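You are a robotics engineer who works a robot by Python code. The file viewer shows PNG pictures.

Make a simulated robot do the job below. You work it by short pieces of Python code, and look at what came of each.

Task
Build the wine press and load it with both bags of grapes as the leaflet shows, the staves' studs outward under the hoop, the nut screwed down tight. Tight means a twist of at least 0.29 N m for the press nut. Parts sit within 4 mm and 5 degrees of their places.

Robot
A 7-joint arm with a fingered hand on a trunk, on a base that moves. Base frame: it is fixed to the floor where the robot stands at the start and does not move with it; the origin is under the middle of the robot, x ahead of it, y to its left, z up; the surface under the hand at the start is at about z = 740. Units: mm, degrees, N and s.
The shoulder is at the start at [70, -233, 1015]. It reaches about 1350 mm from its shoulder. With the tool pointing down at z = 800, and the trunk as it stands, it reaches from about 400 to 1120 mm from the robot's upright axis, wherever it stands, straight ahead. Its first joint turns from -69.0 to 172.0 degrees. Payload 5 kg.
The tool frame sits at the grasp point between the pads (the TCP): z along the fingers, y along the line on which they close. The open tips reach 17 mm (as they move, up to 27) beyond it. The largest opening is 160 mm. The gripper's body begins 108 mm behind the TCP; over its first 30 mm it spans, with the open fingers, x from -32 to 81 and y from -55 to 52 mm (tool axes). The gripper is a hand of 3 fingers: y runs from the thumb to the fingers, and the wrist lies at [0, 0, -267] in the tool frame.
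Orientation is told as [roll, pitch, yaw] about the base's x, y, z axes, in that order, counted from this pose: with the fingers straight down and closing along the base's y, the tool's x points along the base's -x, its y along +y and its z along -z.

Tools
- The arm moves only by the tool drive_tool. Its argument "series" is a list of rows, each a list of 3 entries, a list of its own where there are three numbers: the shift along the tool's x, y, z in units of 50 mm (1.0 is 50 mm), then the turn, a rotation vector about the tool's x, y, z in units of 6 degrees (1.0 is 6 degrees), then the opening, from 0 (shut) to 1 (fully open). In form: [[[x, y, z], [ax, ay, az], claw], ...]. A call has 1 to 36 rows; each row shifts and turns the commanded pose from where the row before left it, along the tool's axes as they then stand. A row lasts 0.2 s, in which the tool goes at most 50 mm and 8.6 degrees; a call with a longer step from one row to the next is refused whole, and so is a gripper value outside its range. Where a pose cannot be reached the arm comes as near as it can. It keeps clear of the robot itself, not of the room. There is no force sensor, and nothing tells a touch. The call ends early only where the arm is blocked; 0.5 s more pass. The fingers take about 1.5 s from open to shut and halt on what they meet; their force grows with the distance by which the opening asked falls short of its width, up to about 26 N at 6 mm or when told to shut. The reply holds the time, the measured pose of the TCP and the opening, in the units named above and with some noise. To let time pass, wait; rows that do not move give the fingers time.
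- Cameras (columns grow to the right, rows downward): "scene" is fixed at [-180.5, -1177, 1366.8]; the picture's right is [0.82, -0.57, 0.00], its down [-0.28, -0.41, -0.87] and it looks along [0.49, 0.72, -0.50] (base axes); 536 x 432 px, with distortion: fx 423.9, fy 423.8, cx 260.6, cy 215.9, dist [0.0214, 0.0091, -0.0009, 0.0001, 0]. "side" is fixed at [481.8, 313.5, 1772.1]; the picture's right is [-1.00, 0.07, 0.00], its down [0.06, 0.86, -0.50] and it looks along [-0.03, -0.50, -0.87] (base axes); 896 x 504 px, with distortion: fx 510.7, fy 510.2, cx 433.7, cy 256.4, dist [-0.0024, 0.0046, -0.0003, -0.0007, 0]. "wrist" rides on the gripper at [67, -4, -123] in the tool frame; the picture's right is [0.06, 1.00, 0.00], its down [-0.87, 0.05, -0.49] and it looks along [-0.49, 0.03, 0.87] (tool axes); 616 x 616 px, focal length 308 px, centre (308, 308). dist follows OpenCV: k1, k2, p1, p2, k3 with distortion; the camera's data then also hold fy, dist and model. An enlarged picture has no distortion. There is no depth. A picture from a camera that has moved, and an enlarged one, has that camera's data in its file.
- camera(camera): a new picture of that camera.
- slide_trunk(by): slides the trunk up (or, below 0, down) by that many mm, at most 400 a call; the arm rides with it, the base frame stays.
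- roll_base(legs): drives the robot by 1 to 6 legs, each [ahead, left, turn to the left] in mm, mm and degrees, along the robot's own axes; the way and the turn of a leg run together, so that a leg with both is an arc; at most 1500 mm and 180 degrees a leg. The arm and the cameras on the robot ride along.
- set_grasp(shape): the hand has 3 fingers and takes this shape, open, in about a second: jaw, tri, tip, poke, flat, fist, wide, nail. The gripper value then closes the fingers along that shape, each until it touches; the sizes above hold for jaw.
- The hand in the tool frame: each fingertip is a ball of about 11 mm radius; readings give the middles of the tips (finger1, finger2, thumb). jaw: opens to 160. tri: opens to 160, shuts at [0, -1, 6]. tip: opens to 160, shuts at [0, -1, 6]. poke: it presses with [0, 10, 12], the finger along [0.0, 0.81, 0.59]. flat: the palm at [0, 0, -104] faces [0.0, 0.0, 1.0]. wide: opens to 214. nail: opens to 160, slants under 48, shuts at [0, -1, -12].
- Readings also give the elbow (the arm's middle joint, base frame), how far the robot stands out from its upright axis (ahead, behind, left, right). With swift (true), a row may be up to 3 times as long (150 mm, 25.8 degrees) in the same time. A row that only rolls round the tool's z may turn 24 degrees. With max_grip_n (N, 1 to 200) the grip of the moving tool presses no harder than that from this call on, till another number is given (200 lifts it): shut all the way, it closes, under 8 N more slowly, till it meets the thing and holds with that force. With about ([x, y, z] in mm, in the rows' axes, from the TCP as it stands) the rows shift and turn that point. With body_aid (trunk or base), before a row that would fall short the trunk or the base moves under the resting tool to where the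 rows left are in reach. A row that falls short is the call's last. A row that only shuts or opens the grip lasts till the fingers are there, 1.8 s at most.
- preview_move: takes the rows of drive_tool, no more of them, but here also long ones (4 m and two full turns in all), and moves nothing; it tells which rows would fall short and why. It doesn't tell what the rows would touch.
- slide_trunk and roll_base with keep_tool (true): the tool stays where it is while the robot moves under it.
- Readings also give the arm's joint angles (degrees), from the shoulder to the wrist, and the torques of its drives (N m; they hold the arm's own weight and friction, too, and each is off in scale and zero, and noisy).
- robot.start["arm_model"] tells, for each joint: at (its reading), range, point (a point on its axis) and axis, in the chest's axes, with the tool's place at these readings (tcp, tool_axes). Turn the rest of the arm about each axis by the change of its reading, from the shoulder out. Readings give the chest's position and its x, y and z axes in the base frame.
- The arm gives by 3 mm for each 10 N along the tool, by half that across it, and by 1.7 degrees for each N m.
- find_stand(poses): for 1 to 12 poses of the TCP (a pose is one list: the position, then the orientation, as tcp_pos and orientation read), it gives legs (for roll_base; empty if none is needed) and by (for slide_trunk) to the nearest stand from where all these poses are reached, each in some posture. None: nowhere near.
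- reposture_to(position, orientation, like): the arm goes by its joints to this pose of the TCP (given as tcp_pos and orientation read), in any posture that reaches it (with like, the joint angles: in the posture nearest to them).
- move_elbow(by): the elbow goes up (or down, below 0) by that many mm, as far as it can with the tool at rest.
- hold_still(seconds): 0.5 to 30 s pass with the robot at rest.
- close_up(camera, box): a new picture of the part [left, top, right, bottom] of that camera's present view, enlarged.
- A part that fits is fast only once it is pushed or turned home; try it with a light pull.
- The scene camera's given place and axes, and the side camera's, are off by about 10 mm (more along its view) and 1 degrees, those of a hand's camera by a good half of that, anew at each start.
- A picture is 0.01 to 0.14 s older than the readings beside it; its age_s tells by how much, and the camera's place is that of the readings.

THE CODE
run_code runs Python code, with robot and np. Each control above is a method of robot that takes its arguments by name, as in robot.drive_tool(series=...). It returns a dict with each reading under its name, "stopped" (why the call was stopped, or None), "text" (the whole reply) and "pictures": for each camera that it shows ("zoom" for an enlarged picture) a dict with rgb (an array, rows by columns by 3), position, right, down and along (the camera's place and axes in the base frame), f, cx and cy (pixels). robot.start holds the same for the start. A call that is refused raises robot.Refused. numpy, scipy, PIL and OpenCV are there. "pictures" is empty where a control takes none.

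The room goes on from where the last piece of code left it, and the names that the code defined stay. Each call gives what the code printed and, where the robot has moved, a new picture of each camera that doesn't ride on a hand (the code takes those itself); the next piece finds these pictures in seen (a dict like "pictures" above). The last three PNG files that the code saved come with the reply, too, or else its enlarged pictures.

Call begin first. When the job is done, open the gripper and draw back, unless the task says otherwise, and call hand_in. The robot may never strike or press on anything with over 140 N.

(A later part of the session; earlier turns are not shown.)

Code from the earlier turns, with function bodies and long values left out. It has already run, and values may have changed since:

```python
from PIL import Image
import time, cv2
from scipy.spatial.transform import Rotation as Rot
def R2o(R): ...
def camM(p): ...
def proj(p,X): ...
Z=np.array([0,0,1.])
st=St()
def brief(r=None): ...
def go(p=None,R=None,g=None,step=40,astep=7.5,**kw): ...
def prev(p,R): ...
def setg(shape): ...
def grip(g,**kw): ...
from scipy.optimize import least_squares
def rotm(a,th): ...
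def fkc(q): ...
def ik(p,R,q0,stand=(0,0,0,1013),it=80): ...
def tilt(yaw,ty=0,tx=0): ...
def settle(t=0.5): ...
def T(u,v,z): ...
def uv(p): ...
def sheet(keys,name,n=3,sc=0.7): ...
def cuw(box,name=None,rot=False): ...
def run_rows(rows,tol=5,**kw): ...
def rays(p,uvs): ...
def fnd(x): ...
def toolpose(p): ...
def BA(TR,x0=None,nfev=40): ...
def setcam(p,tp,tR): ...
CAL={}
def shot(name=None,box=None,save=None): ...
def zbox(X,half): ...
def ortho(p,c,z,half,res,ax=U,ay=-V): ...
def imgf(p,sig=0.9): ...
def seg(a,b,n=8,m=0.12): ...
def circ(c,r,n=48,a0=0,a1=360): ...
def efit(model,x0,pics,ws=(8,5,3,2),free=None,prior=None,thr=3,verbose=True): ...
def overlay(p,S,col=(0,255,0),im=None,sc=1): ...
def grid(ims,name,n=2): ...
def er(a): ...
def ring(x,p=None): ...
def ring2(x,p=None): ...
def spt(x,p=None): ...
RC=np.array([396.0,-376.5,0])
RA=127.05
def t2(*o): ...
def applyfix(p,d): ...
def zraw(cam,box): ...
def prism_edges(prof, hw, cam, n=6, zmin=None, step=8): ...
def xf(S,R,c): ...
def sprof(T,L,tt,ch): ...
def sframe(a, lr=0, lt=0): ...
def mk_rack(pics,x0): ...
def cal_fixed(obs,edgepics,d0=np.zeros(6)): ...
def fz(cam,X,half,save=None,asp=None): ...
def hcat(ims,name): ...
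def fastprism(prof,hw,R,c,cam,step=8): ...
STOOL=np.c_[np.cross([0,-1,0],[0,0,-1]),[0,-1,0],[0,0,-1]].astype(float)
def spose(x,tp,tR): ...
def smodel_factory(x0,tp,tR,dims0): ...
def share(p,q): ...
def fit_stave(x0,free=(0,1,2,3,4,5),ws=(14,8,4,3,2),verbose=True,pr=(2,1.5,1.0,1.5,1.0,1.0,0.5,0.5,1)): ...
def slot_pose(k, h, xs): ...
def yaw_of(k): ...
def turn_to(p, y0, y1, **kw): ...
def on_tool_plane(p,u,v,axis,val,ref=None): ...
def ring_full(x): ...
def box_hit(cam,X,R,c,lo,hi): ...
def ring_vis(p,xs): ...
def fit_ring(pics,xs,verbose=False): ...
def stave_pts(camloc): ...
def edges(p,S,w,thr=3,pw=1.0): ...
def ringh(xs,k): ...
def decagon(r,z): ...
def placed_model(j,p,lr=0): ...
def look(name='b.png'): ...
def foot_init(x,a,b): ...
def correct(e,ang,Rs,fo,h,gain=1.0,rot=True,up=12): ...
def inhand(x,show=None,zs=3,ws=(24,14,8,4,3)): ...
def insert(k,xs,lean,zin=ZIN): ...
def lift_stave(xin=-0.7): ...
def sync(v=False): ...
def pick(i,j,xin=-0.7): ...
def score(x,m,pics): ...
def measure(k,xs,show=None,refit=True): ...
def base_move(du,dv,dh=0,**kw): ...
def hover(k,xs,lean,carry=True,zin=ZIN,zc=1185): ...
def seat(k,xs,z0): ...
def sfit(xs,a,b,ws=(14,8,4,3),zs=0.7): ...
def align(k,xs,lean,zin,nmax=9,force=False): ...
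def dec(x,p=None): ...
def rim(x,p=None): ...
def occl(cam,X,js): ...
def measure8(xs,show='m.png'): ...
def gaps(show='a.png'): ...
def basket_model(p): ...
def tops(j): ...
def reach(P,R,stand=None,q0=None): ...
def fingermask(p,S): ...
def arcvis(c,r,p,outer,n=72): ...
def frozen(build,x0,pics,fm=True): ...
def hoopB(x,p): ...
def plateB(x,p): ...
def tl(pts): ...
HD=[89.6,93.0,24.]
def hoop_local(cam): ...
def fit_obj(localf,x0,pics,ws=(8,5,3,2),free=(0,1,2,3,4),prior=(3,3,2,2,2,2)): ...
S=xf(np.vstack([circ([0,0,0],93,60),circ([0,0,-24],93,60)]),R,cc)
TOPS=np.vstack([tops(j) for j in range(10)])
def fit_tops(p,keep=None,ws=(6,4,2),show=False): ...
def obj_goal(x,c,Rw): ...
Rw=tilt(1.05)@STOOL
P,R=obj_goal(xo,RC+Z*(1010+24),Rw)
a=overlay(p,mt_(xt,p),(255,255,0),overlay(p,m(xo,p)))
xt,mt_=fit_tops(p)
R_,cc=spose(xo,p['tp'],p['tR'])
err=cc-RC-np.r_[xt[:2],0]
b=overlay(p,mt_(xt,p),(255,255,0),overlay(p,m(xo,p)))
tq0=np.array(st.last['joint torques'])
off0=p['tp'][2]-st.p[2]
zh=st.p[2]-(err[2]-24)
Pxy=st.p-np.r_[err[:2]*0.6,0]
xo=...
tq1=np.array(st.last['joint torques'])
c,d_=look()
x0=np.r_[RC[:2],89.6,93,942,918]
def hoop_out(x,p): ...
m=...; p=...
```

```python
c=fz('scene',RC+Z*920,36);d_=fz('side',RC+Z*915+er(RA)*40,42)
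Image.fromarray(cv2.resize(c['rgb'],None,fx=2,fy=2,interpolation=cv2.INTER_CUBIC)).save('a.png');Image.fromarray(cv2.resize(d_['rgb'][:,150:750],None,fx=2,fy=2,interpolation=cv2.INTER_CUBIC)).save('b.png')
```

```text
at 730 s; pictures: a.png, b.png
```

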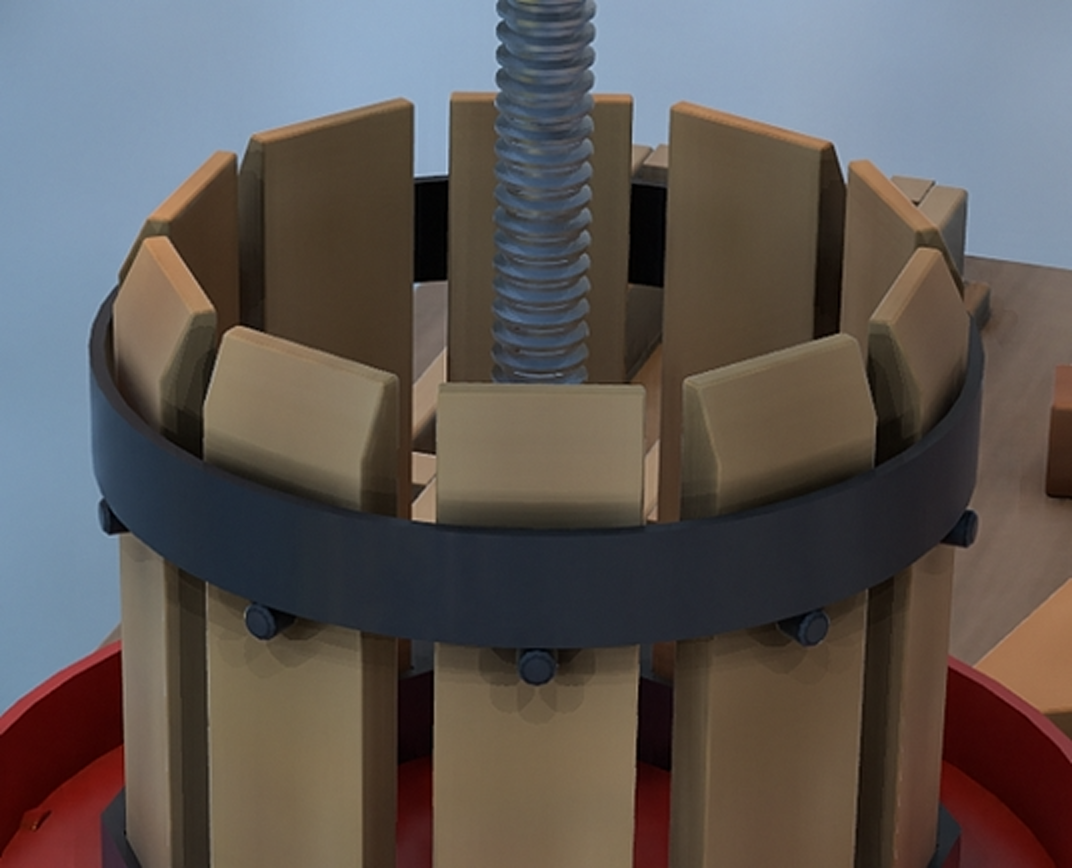

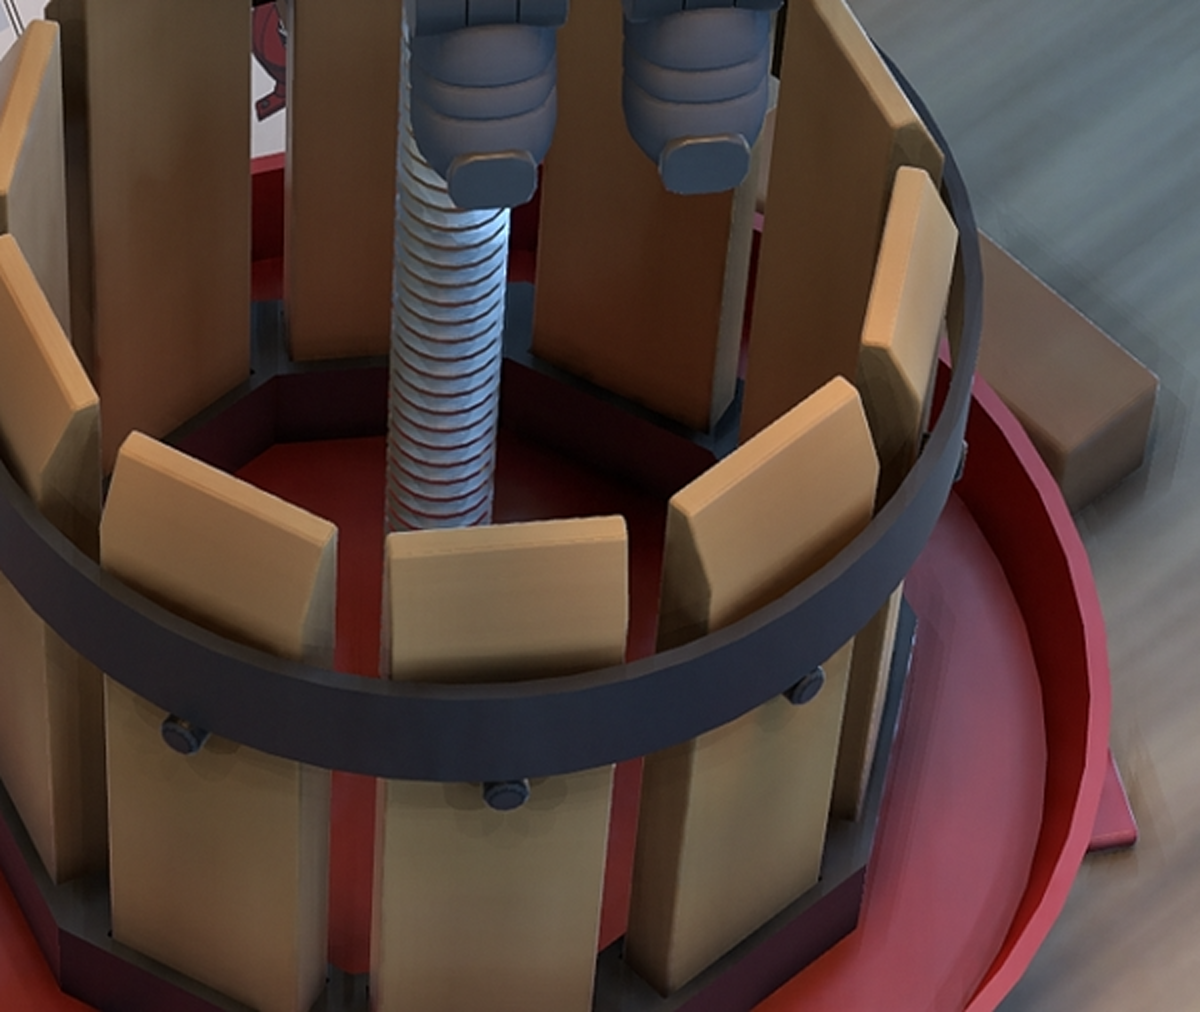

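```python
setg('jaw')
go(T(-330,486,1060),tilt(37));sync();shot('b0');shot('bz0',zbox(T(-400,486,870),110))
go(T(-400,440,1000),tilt(-30));settle();shot('b1');shot('bz1',zbox(T(-400,486,850),130))
go(T(-440,520,1000),tilt(70));settle();shot('b2');shot('bz2',zbox(T(-400,486,850),130));st.yaw=70
go(T(-250,560,1100),tilt(37));st.yaw=37
bs=fz('side',T(-400,486,810),42);bc=fz('scene',T(-400,486,810),55)
hcat([CAL['bz%d'%i]['rgb'] for i in range(3)],'a.png');hcat([bc['rgb'],bs['rgb']],'b.png')
```

```text
at 743 s; pictures: scene, side, a.png, b.png
```

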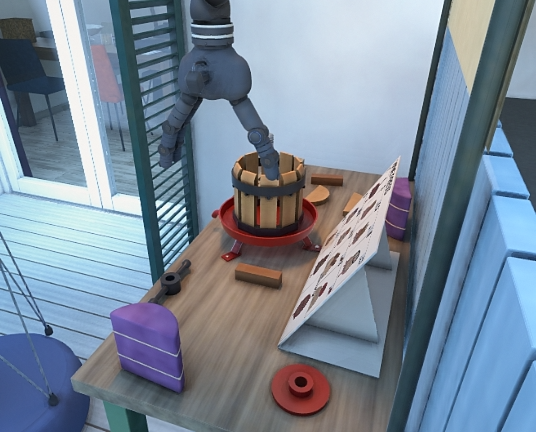

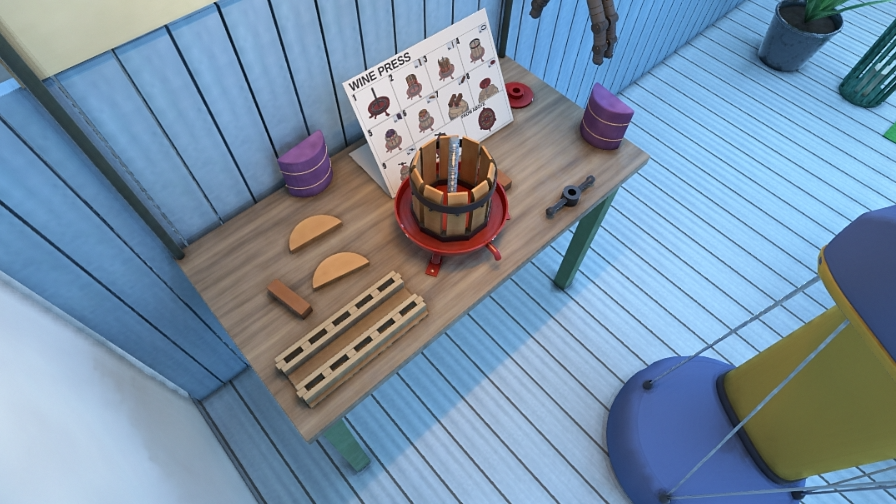

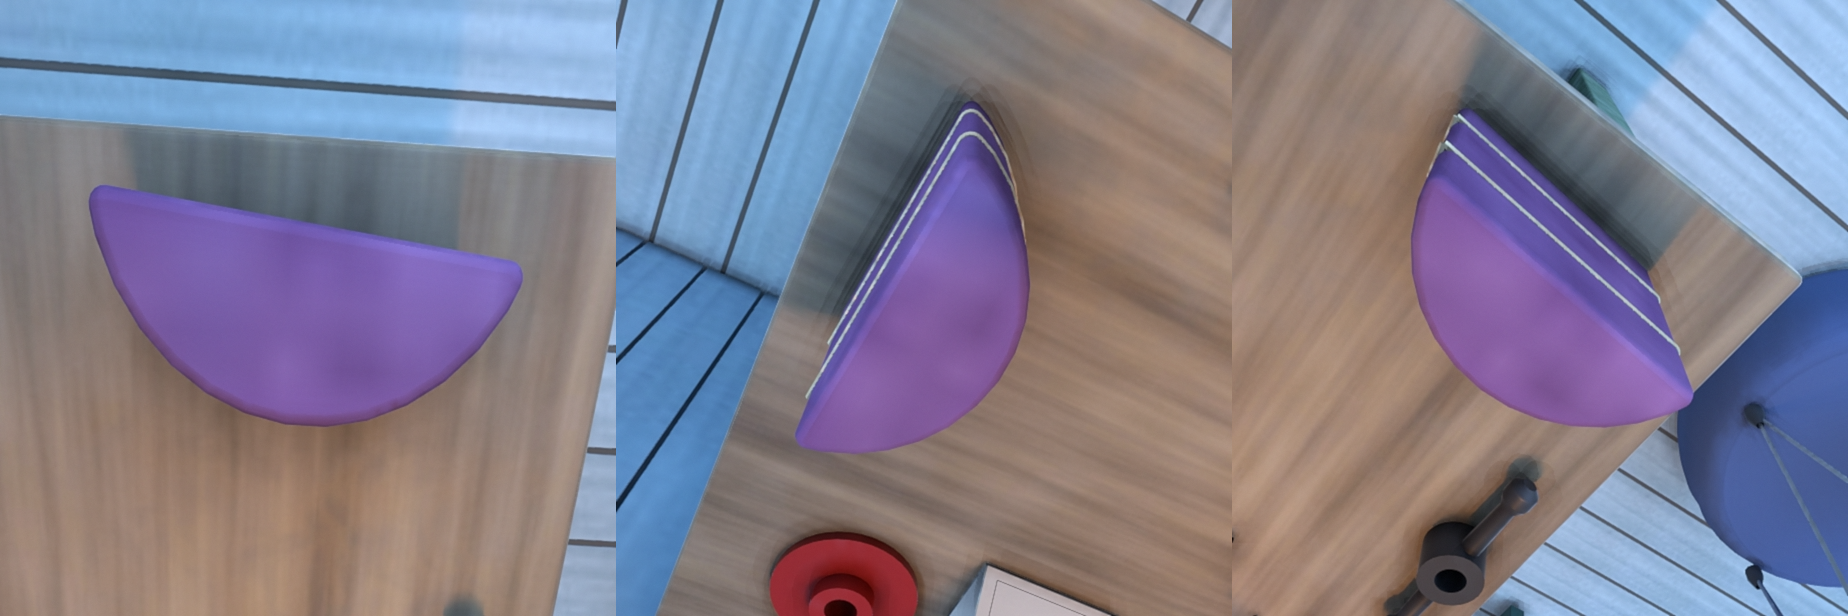

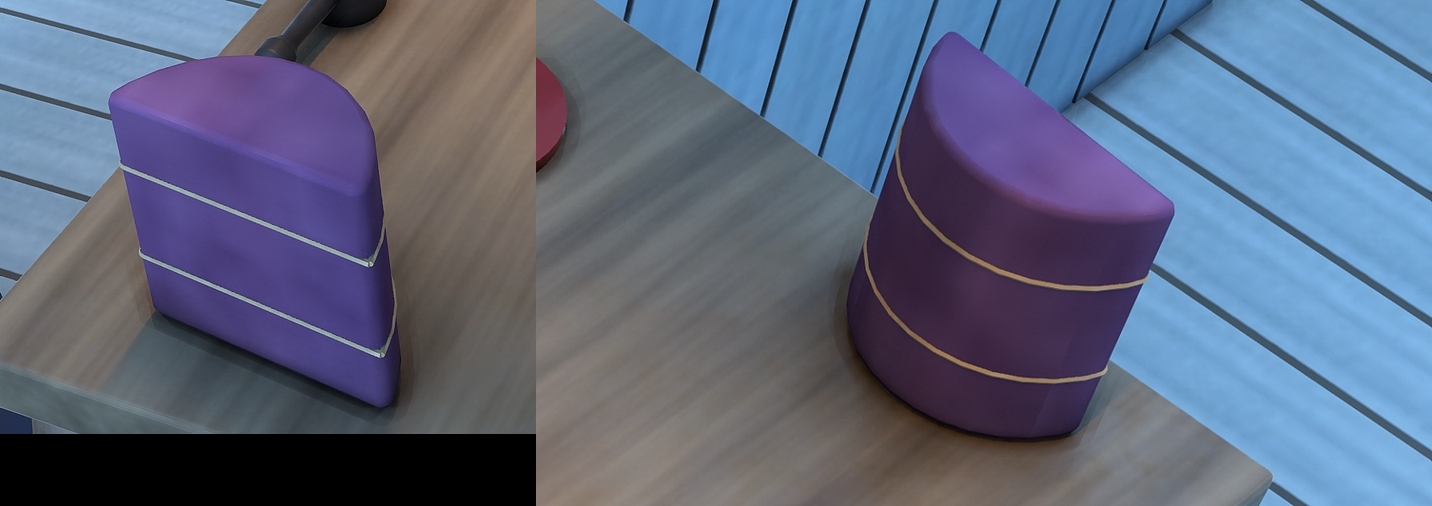

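```python
def purple(p):
    I=cv2.GaussianBlur(p['rgb'],(3,3),0).astype(float);r,g,b=I[...,0],I[...,1],I[...,2]
    m=((b>g*1.17)&(r>g*1.03)&(b>r*0.85)&(b>35)).astype(np.uint8)
    return m
def bagmask(p,seed):
    m=cv2.morphologyEx(cv2.morphologyEx(purple(p),cv2.MORPH_OPEN,np.ones((3,3))),cv2.MORPH_CLOSE,np.ones((9,9)))
    n,lab,stt,cen=cv2.connectedComponentsWithStats(m);u,v=np.round(proj(p,seed)[0]).astype(int)
    l=lab[v,u] if lab[v,u]>0 else 1+stt[1:,4].argmax()
    return lab==l
def seg_core(R_,d,H,rho,n=40):
    a=np.arccos((d+rho)/(R_-rho));t=np.linspace(-a,a,n);q=np.c_[(R_-rho)*np.sin(t),(R_-rho)*np.cos(t)]
    return np.vstack([np.c_[q,np.full(n,-rho)],np.c_[q,np.full(n,-H+rho)]])
DIRS=np.c_[np.cos(np.radians(np.arange(0,360,4))),np.sin(np.radians(np.arange(0,360,4)))]
def support_res(p,core,rho,h):
    # planes through the camera and the tangent lines; residual in mm
    nc=np.c_[DIRS[:,0]*p['f'],DIRS[:,1]*p['f'],DIRS@[p['cx'],p['cy']]-h];nw=nc@camM(p).T;nw/=np.linalg.norm(nw,axis=1)[:,None]
    return ((core-p['position'])@nw.T).max(0)+rho
def msupport(m):
    yx=np.argwhere(m);hull=cv2.convexHull(yx[:,::-1].astype(np.int32))[:,0].astype(float);return (hull@DIRS.T).max(0)+0.5
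def fit_bag(pics,x0,free,seed):
    hs=[msupport(bagmask(p,seed)) for p in pics];x=np.array(x0,float)
    def res(y):
        z=x.copy();z[free]=y;core=seg_core(*z[4:8])@sframe(z[3]).T+z[:3]
        return np.concatenate([support_res(p,core,z[7],h) for p,h in zip(pics,hs)])
    s=least_squares(res,x[free],loss='cauchy',f_scale=0.7);x[free]=s.x;print('bag',x,uv(x[:3]),'med',np.median(np.abs(s.fun)).round(2));return x
def seg_outline(R_,d,z,n=40):
    a=np.degrees(np.arccos(d/R_));h=np.sqrt(R_**2-d**2)
    return np.vstack([circ([0,0,z],R_,n,90-a+2,90+a),seg([-h,d,z],[h,d,z],n*2//3,0.04)])
BP=[CAL['bz%d'%i] for i in range(3)]
c0=T(-432,485,871)
xb=fit_bag(BP+[bs,bc],np.r_[c0,31,68,12,130,4],[0,1,2,3,4,5,6,7],T(-400,486,860))
xb1=fit_bag(BP,np.r_[xb[:6],xb[2]-741,xb[7]],[0,1,2,3,4,5,7],T(-400,486,860))
hcat([overlay(p,xf(np.vstack([seg_outline(xb[4],xb[5],-2),seg_outline(xb[4],xb[5],-xb[6]+2)]),sframe(xb[3]),xb[:3])) for p in BP],'a.png')
```

```text
bag [ -53.3  -649.16  876.34   31.25   68.71   13.33  133.62    5.34] [-434.93  484.85  876.34] med 0.26
bag [ -53.4  -649.34  877.48   31.45   68.66   13.08  135.34    5.9 ] [-435.12  484.93  877.48] med 0.19
at 743 s; pictures: a.png
```

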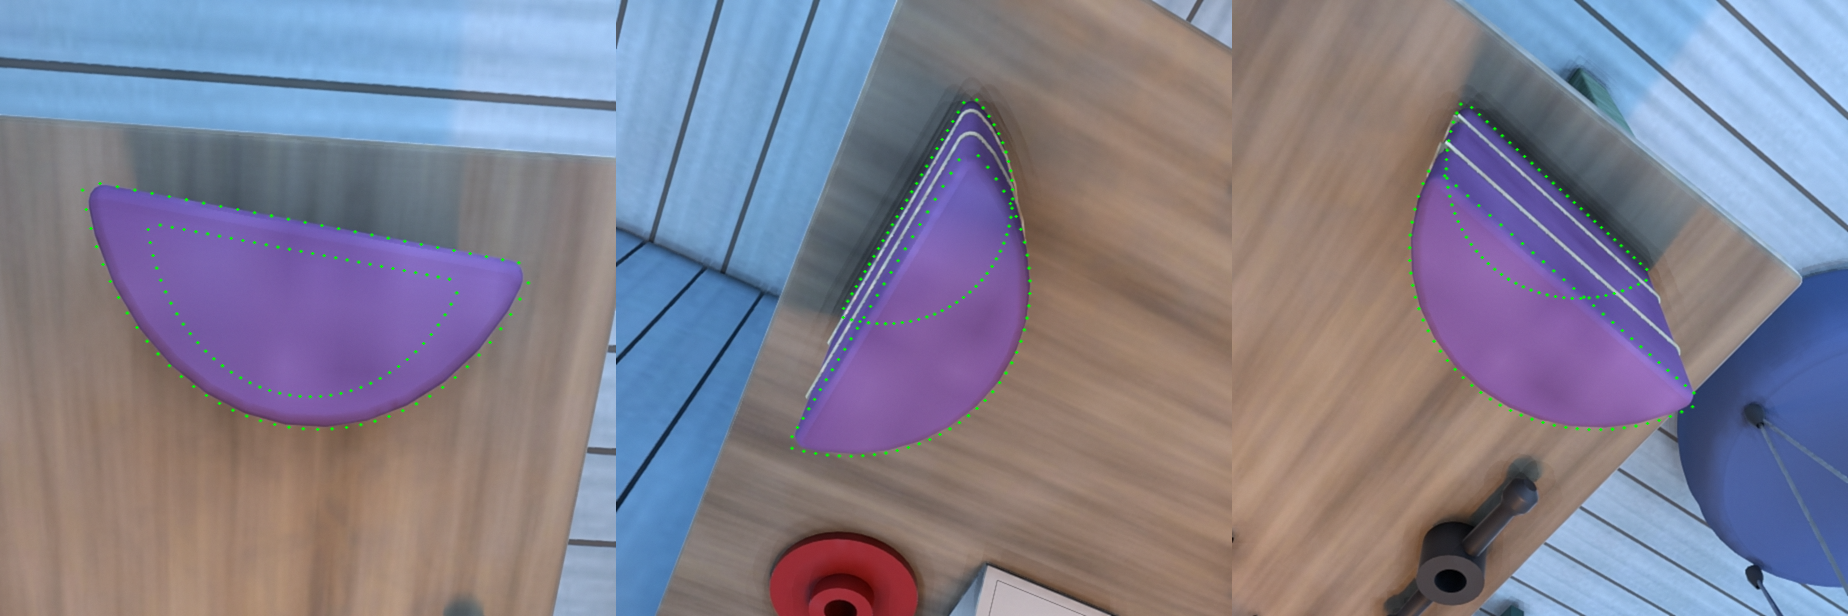

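```python
BD=[68.7,13.2,135.,5.5]
def bag_grasp(xb,ts=-27,rot=10,s=28,depth=14):
    Rb=sframe(xb[3]);yd=np.array([np.sin(np.radians(rot)),np.cos(np.radians(rot)),0])*[ -np.sign(ts),1,1]
    P=xb[:3]+Rb@(np.array([ts,BD[1],0])+yd*s);P[2]=741+BD[2]-depth+5.5
    return P,xb[3]-90+np.sign(ts)*rot
P,y=bag_grasp(xb);print(P,uv(P),y)
st.g=0.56;turn_to([P[0],P[1],1000],st.yaw,y);st.yaw=y;sync()
go([P[0],P[1],905],tilt(y));settle();a=shot()
go(P,step=10);settle();b=shot()
grip(0.40,max_grip_n=200);grip(0.33);grip(0);grip(0);settle();print(st.last['opening'],st.last['fingertips'])
c=shot()
go(st.p+[0,0,20],step=5);settle();print(st.last['opening'],st.last['fingertips'],st.mp-st.p)
d_=shot();hcat([b['rgb'],c['rgb'],d_['rgb']],'a.png')
bs=fz('side',T(-400,486,840),42);bc=fz('scene',T(-400,486,840),70);hcat([bc['rgb'],bs['rgb']],'b.png')
```

```text
[ -29.92 -609.08  867.5 ] [-392.08  467.06  867.5 ] -68.75009780212159
47.5 [[14.8, 27.1, 4.0], [-15.6, 38.9, 6.8], [-0.4, -33.9, 4.1]]
47.2 [[14.8, 27.1, 4.0], [-15.6, 38.9, 6.8], [-0.4, -33.9, 4.1]] [-0.38 -1.52 -0.2 ]
at 755 s; pictures: scene, side, a.png, b.png
```

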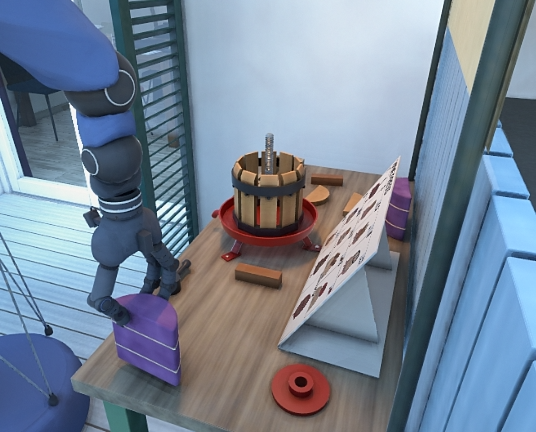

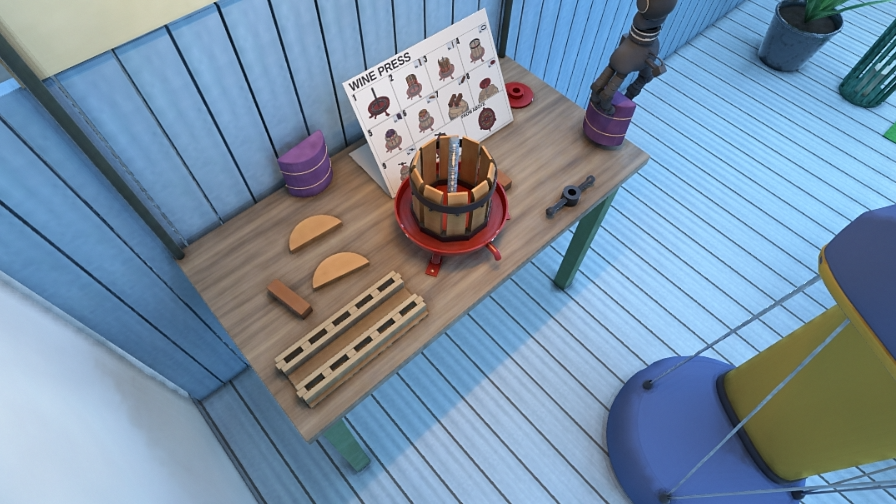

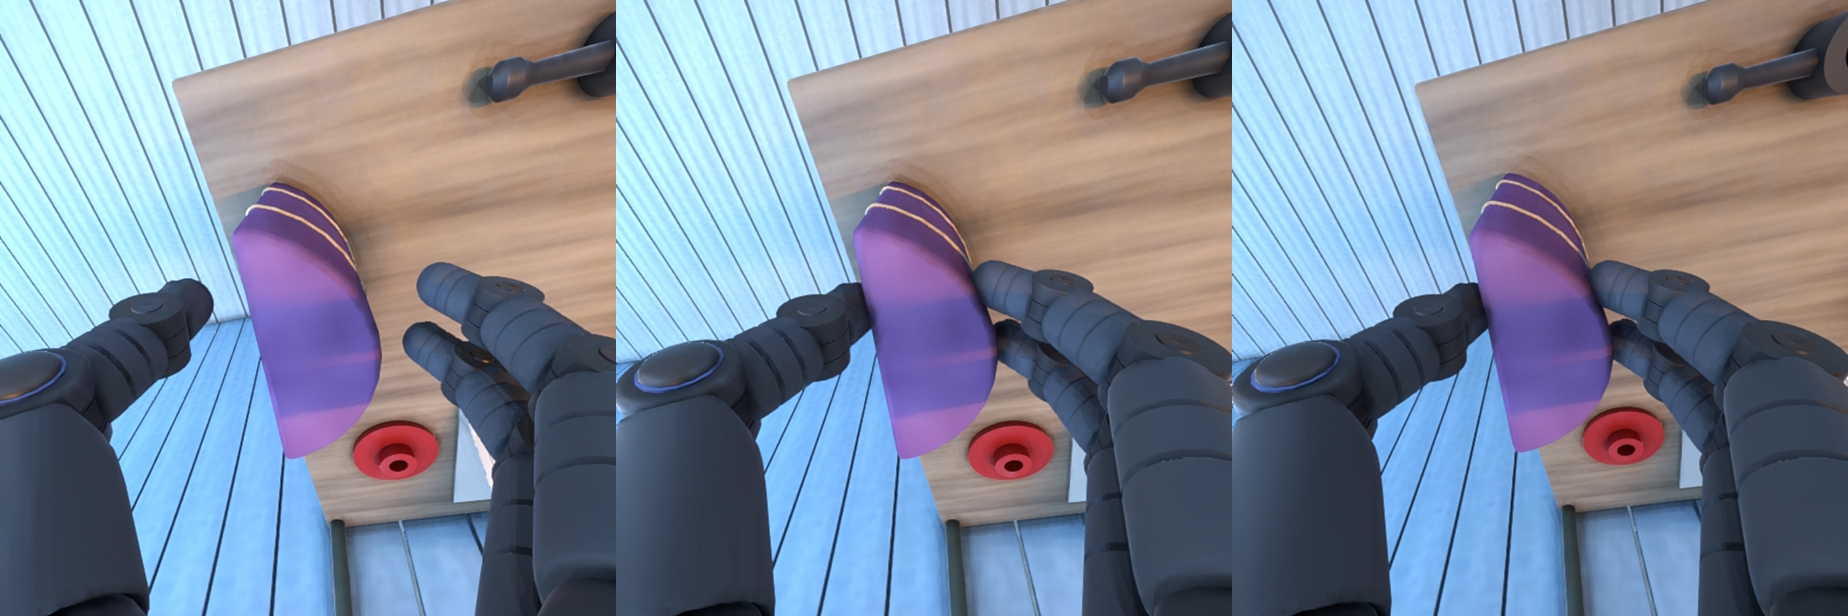

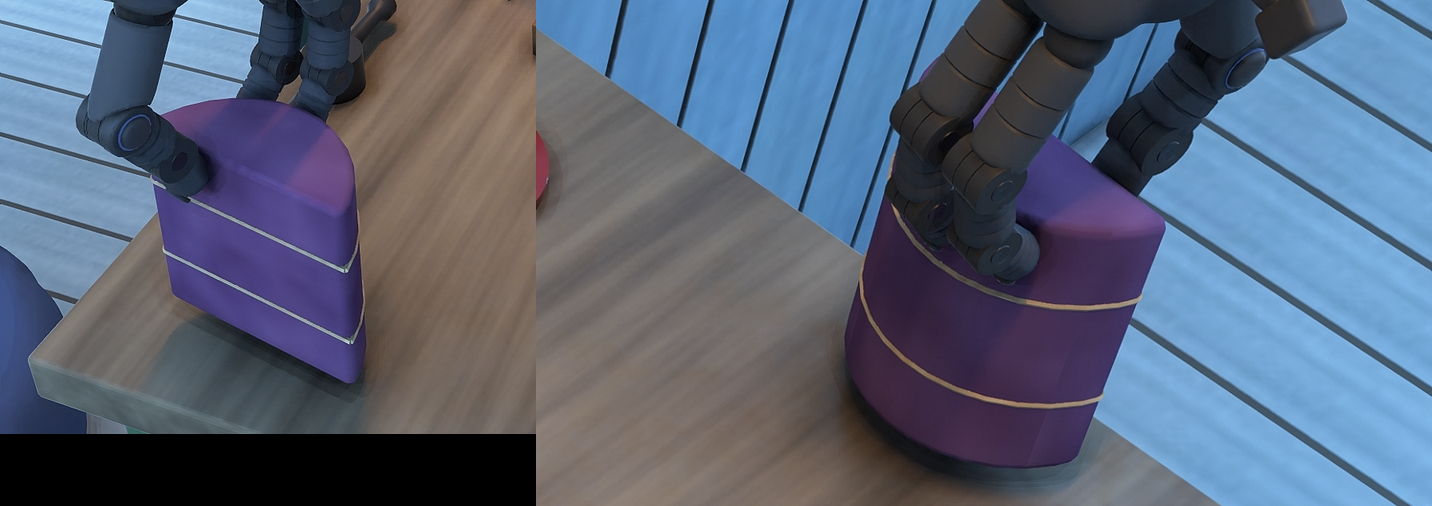

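```python
BCORE=seg_core(*BD)
BT=np.diag([-1.,1,-1])
def bpose(x,tp,tR): return tR@Rot.from_rotvec(np.radians(x[3:6])).as_matrix()@BT,tp+tR@x[:3]
def fit_bag_hand(x0,pics,ref,prior=(5,5,4,5,5,5)):
    R,c=bpose(x0,ref['tp'],ref['tR']);seed=c+R@[0,40,0]
    hs=[msupport(bagmask(p,seed if i==0 else seed-Z*60)) for i,p in enumerate(pics)]
    def res(x):
        R,c=bpose(x,ref['tp'],ref['tR']);core=BCORE@R.T+c
        return np.r_[np.concatenate([support_res(p,core,BD[3],h)*(1 if i==0 else 0.5) for i,(p,h) in enumerate(zip(pics,hs))]),(x-x0)/np.array(prior)*0.4]
    s=least_squares(res,x0,loss='cauchy',f_scale=0.5);return s.x,np.median(np.abs(s.fun))
def bag_overlay(p,x,ref):
    R,c=bpose(x,ref['tp'],ref['tR']);return overlay(p,xf(np.vstack([seg_outline(BD[0],BD[1],-2.5),seg_outline(BD[0],BD[1],-BD[2]+2.5)]),R,c))
p=shot(box=[160,140,500,480])
x0=np.r_[-19,-45,-8.5,0,0,-10.]
xg,e_=fit_bag_hand(x0,[p],p);print(xg,e_)
print(fit_bag_hand(xg,[p,bs,bc],p))
settle(3);p2=shot(box=[160,140,500,480]);xg2,e_=fit_bag_hand(xg,[p2],p2);print(xg2,e_,st.last['opening'])
hcat([bag_overlay(p2,xg2,p2),bag_overlay(bc,xg,p),bag_overlay(bs,xg,p)[:,200:700]],'a.png')
```

```text
[-23.02 -33.67  -9.32   0.77  -0.01  -7.58] 0.2553399106795049
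(array([-28.19, -34.52,  -8.02,   0.  ,   2.32,  -8.14]), np.float64(0.3036480649028577))
[-24.48 -34.19  -8.47   0.19   0.76  -7.74] 0.22413481750492092 46.8
at 758 s; pictures: scene, side, a.png
```

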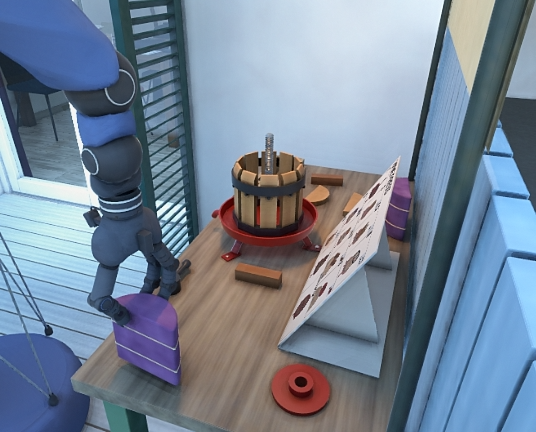

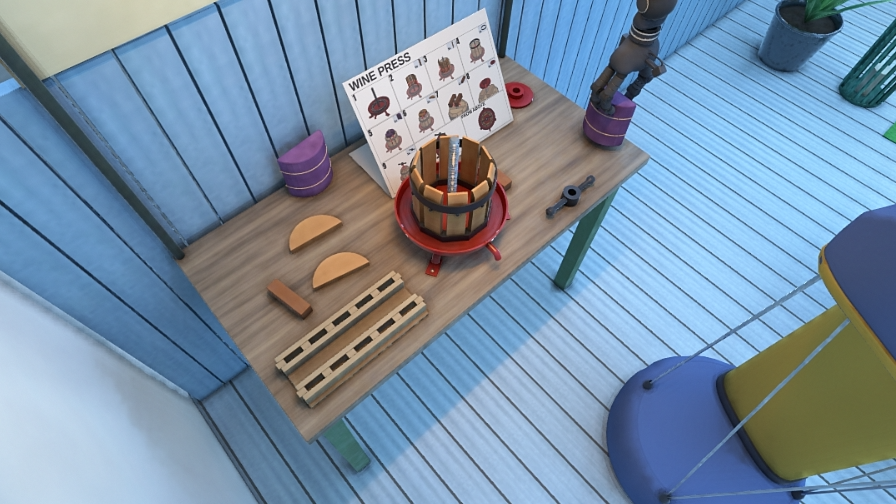

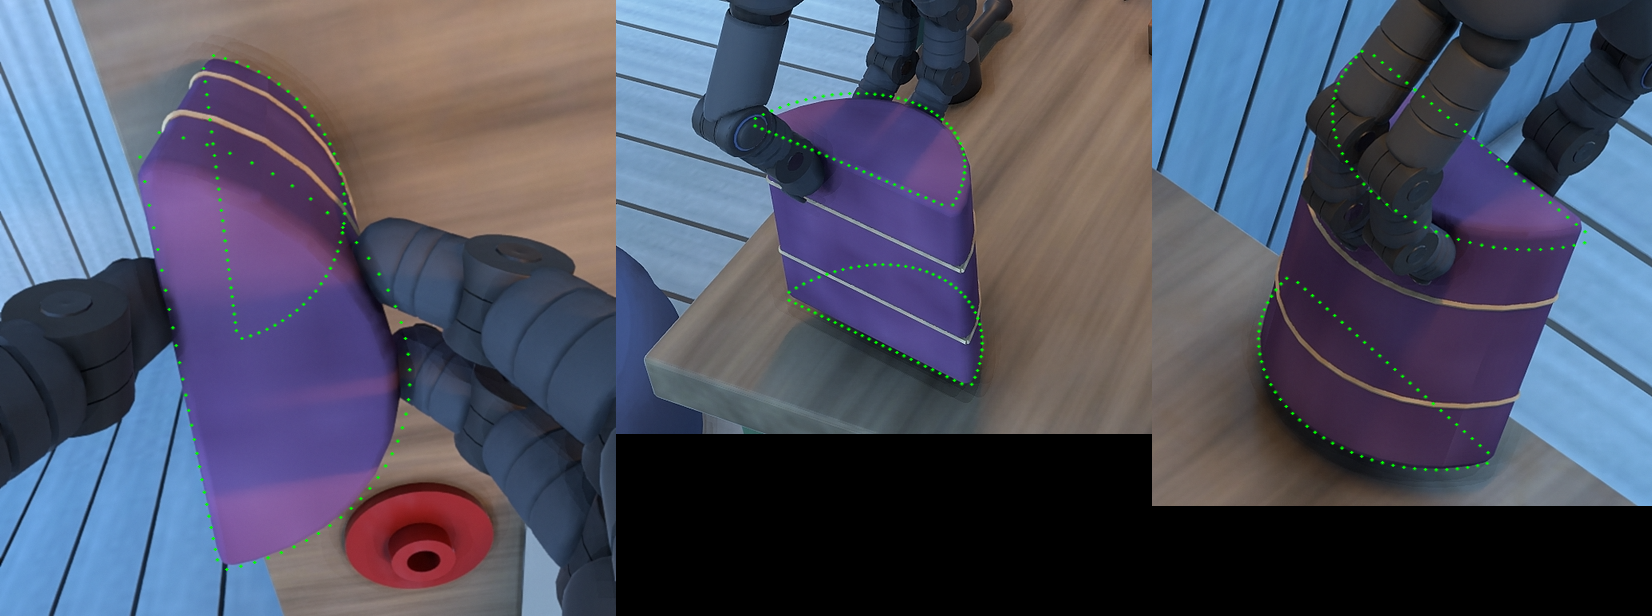

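```python
print('creep px',np.abs(msupport(bagmask(p,p['tp']-Z*0+p['tR']@[-20,5,-8]))-msupport(bagmask(p2,p2['tp']+p2['tR']@[-20,5,-8]))).max())
xg=np.r_[-27.5,-34.5,-8.0,0,2.0,-8.1]
def bag_goal(x,az,ztop,bias=-1.0):
    Rw=sframe(az);Rrel=Rot.from_rotvec(np.radians(x[3:6])).as_matrix()@BT;R=Rw@Rrel.T
    return RC+er(az)*bias+Z*ztop-R@x[:3],R
azB=RA+180
P,R=bag_goal(xg,azB,1190);print(P,R2o(R))
go([st.p[0],st.p[1],1000],step=20)
turn_to(T(-180,520,1170),st.yaw,60);turn_to(P,60,209);st.yaw=209
go(P,R);sync();brief()
def bag_meas(xg,az,half=(45,62)):
    p=shot(box=[160,140,500,480]);R,c=bpose(xg,p['tp'],p['tR']);cen=c+R@[0,36,-67]
    bs=fz('side',cen,half[0]);bc=fz('scene',cen,half[1]);return p,bs,bc
p,bs,bc=bag_meas(xg,azB)
xg,e_=fit_bag_hand(xg,[p,bs,bc],p,prior=(3,3,2,3,3,3));print(xg,e_,st.last['opening'])
hcat([bag_overlay(p,xg,p),bag_overlay(bc,xg,p),bag_overlay(bs,xg,p)[:,200:700]],'a.png')
```

```text
creep px 7.1789719164003145
[ 435.91 -392.74 1181.13] [   0.14   -1.99 -151.05]
t 769.5 pos [ 437.6 -392.4 1178.7] ori [   0.1   -2.3 -150.9] open 45.4 q [ -25.8  141.3    2.7   97.9  -52.2   40.  -162.8] stopped None
[-28.53 -35.74  -4.43  -0.94   5.6   -6.1 ] 0.2602929664449041 45.4
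at 769 s; pictures: scene, side, a.png
```

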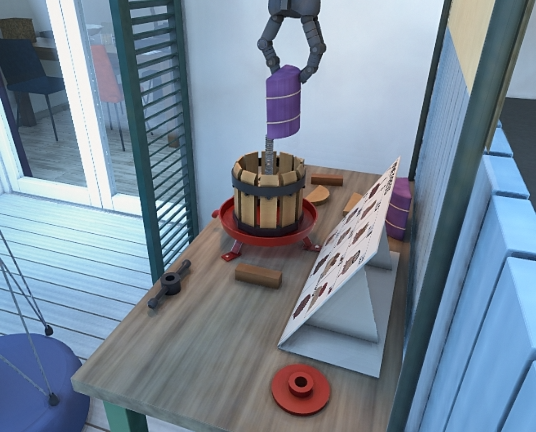

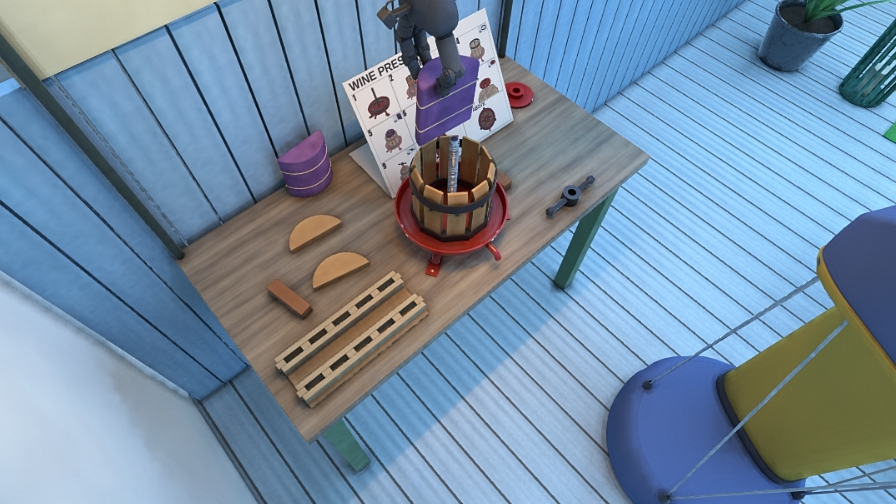

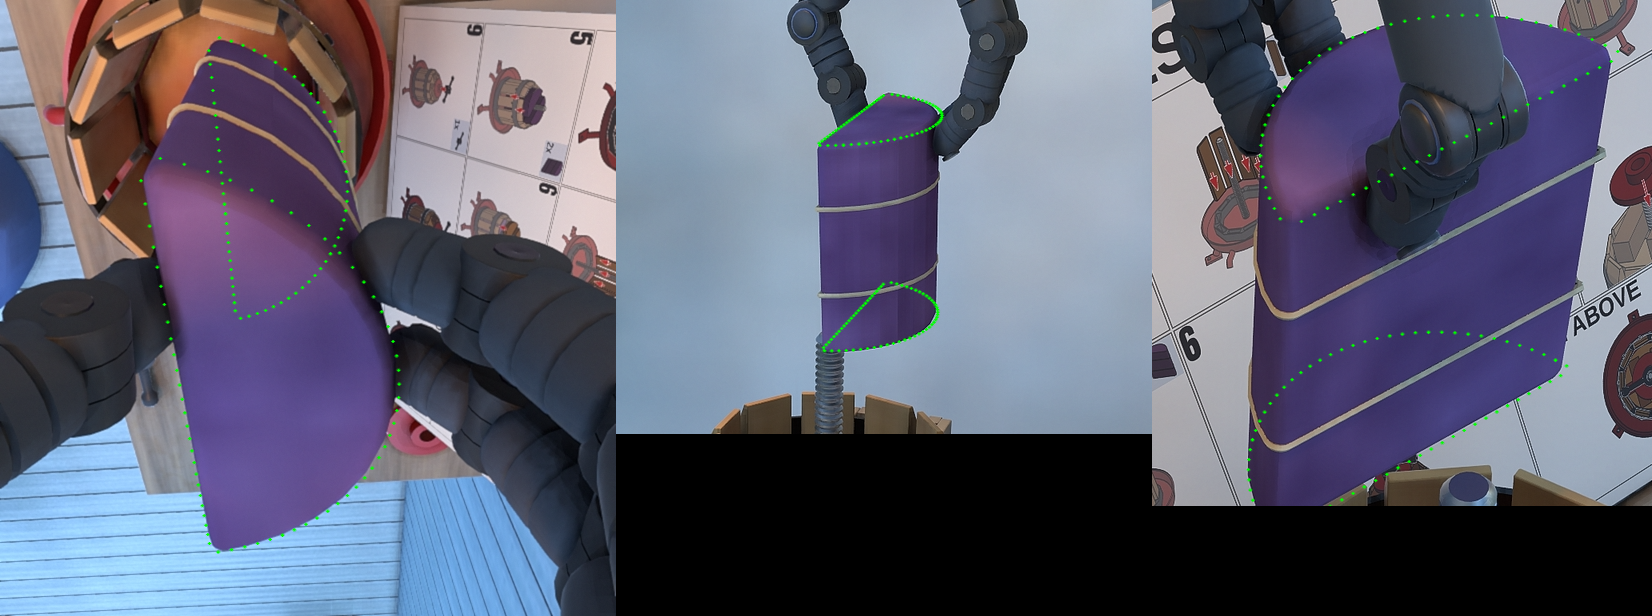

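```python
def bag_err(xg,p,az):
    R,c=bpose(xg,p['tp'],p['tR']);Rw=sframe(az)
    return Rw.T@(c-RC),Rw.T@(c-R[:,2]*BD[2]-RC),np.degrees(Rot.from_matrix(Rw.T@R).as_rotvec())
x=xg.copy();x[4]+=0.8
P,R=bag_goal(x,azB,1185,bias=0.5);go(P,R)
P,R=bag_goal(x,azB,1118,bias=0.5);go(P,R,step=20);settle()
p,bs,bc=bag_meas(xg,azB,(50,62))
xg,e_=fit_bag_hand(x,[p,bs,bc],p,prior=(1.5,1.5,1.5,2,2,2));print(xg,e_,st.last['opening'],bag_err(xg,p,azB),p['tp']-st.p)
hcat([bag_overlay(p,xg,p),bag_overlay(bc,xg,p),bag_overlay(bs,xg,p)[:,200:700]],'a.png')
et,eb,ea=bag_err(xg,p,azB)
assert np.abs(eb[:2]).max()<4.5 and np.abs(ea).max()<3 and e_<0.6
off=p['tp']-st.p;x=xg.copy();x[4]+=0.3
P,R=bag_goal(x,azB,1112,bias=-0.7);go(P-off,R);off0=off[2];tq0=np.array(st.last['joint torques'])
for zt in (1090,1040,1004):
    P,R=bag_goal(x,azB,zt,bias=-0.7);go(P-off,R,step=15);print(zt,st.mp-st.p-off,np.array(st.last['joint torques'])-tq0)
    assert st.mp[2]-st.p[2]-off0<3
p=shot(box=[140,100,520,480]);bs=fz('side',RC+Z*960,50);bc=fz('scene',RC+Z*980,50)
hcat([p['rgb'],bc['rgb'],bs['rgb'][:,200:700]],'b.png');print(st.p,st.last['fingertips'])
```

```text
[-28.54 -36.02  -3.79  -1.14   6.64  -5.83] 0.2336092832462231 45.4 (array([   0.75,    0.83, 1116.35]), array([  0.43,   1.23, 981.35]), array([ 0.17,  0.13, -0.02])) [-0.13 -0.74 -1.1 ]
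1090 [-2.01 -0.54  1.72] [ 1.24 -1.58  0.54  1.21 -0.25 -0.18 -0.02]
1040 [-1.21 -2.44  1.12] [ 2.75 -2.21  0.15  2.48 -0.12 -0.22 -0.08]
1004 [-1.91 -0.84  1.32] [ 2.7  -3.33 -0.29  3.17 -0.03  0.12 -0.1 ]
[ 438.14 -391.51  997.37] [[14.7, 26.3, 5.0], [-15.0, 38.0, 7.0], [-0.5, -34.2, 4.7]]
at 777 s; pictures: scene, side, a.png, b.png
```

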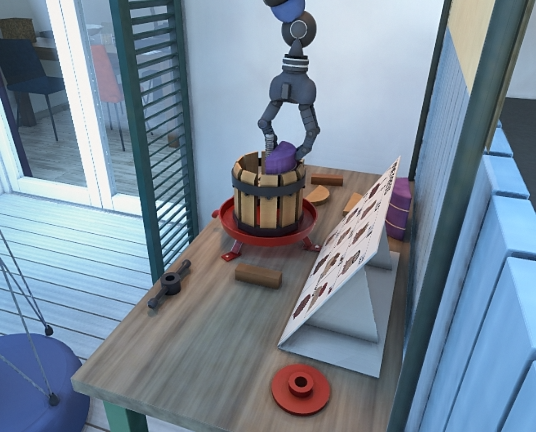

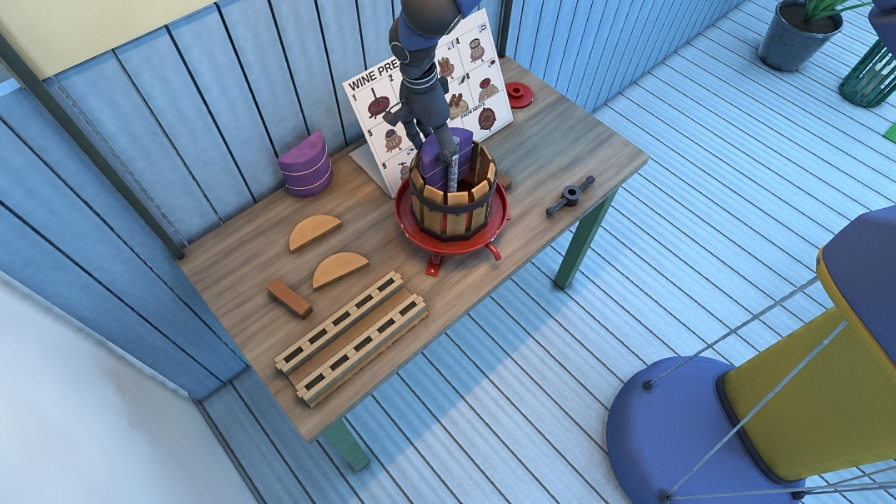

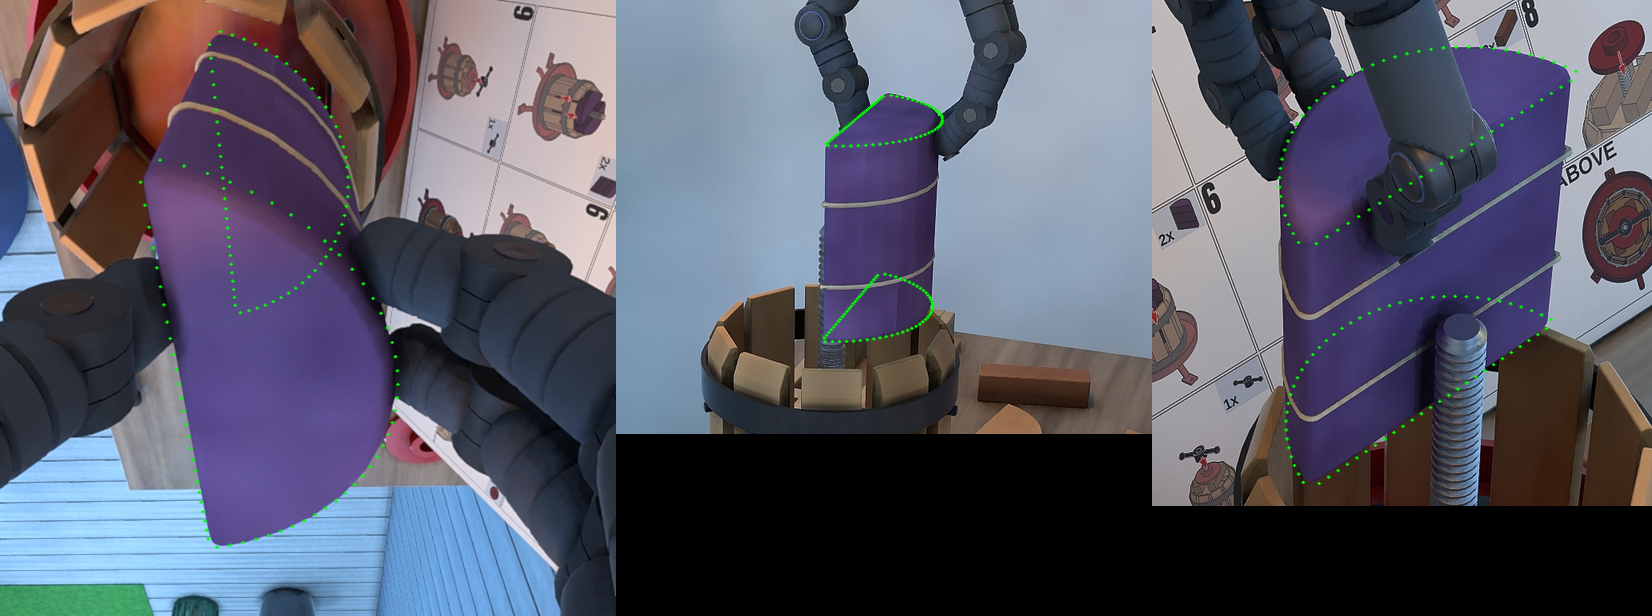

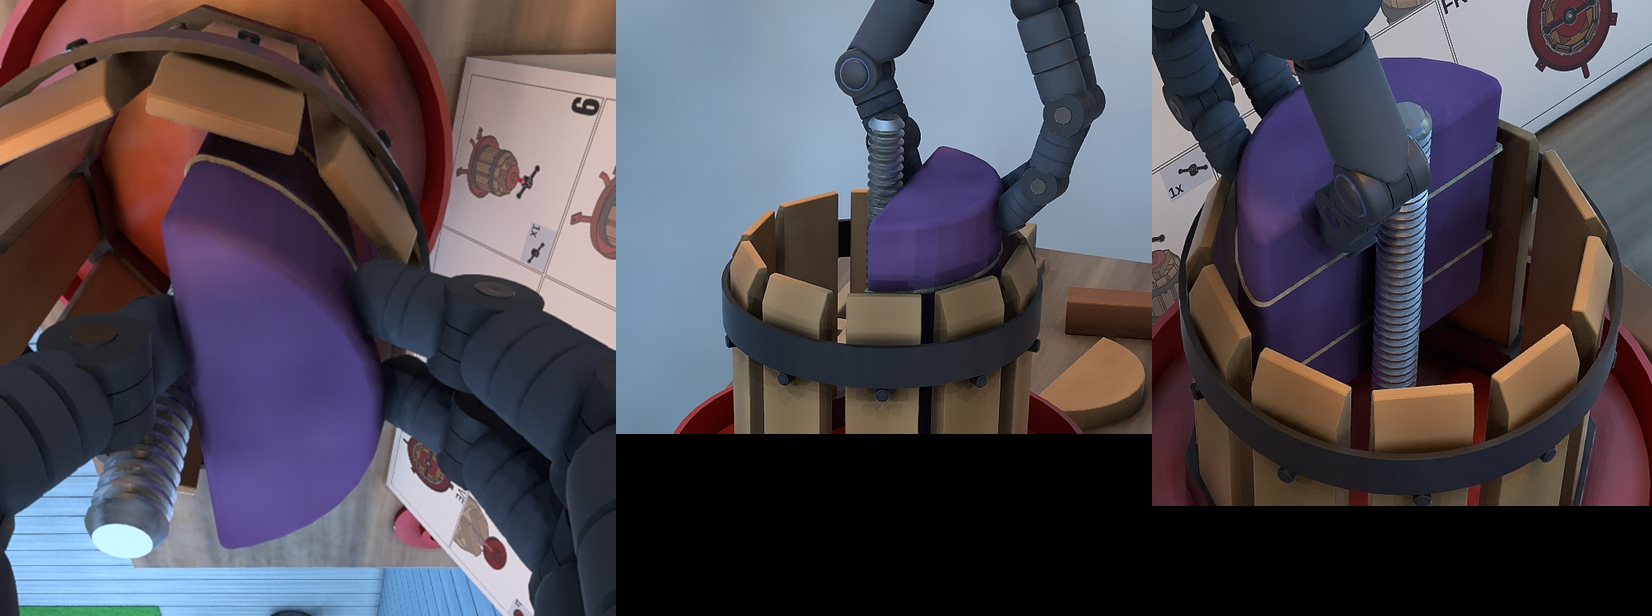

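```python
p=shot(box=[160,140,500,480]);xq,e_=fit_bag_hand(x,[p],p,prior=(0.7,1,0.7,0.7,0.7,1));print(xq,e_,bag_err(xq,p,azB))
go(st.p-[0,0,7],step=4);print(st.mp-st.p-off,np.array(st.last['joint torques'])-tq0)
grip(0.41);settle(1)
a=shot();go(st.p+[0,0,30],step=10);go(st.p+[0,0,70]);sync()
b=shot(box=[150,20,480,350]);c,d_=look()
S=xf(seg_outline(BD[0],BD[1],-2.5),sframe(azB),RC+Z*944.2)
hcat([a['rgb'],overlay(b,S)],'a.png');hcat([overlay(c,S),overlay(d_,np.vstack([S,S-[0,0,130,0,0,0]]))],'b.png')
```

```text
[-28.84 -36.61  -1.56  -2.94   6.68  -5.47] 0.2514379829948563 (array([   1.54,   -2.25, 1002.99]), array([  2.35,   1.31, 868.04]), array([ 1.51, -0.34, -0.3 ]))
[-1.61 -2.14  0.82] [ 3.47 -3.46  0.43  2.94 -0.08 -0.23 -0.03]
at 782 s; pictures: scene, side, a.png, b.png
```

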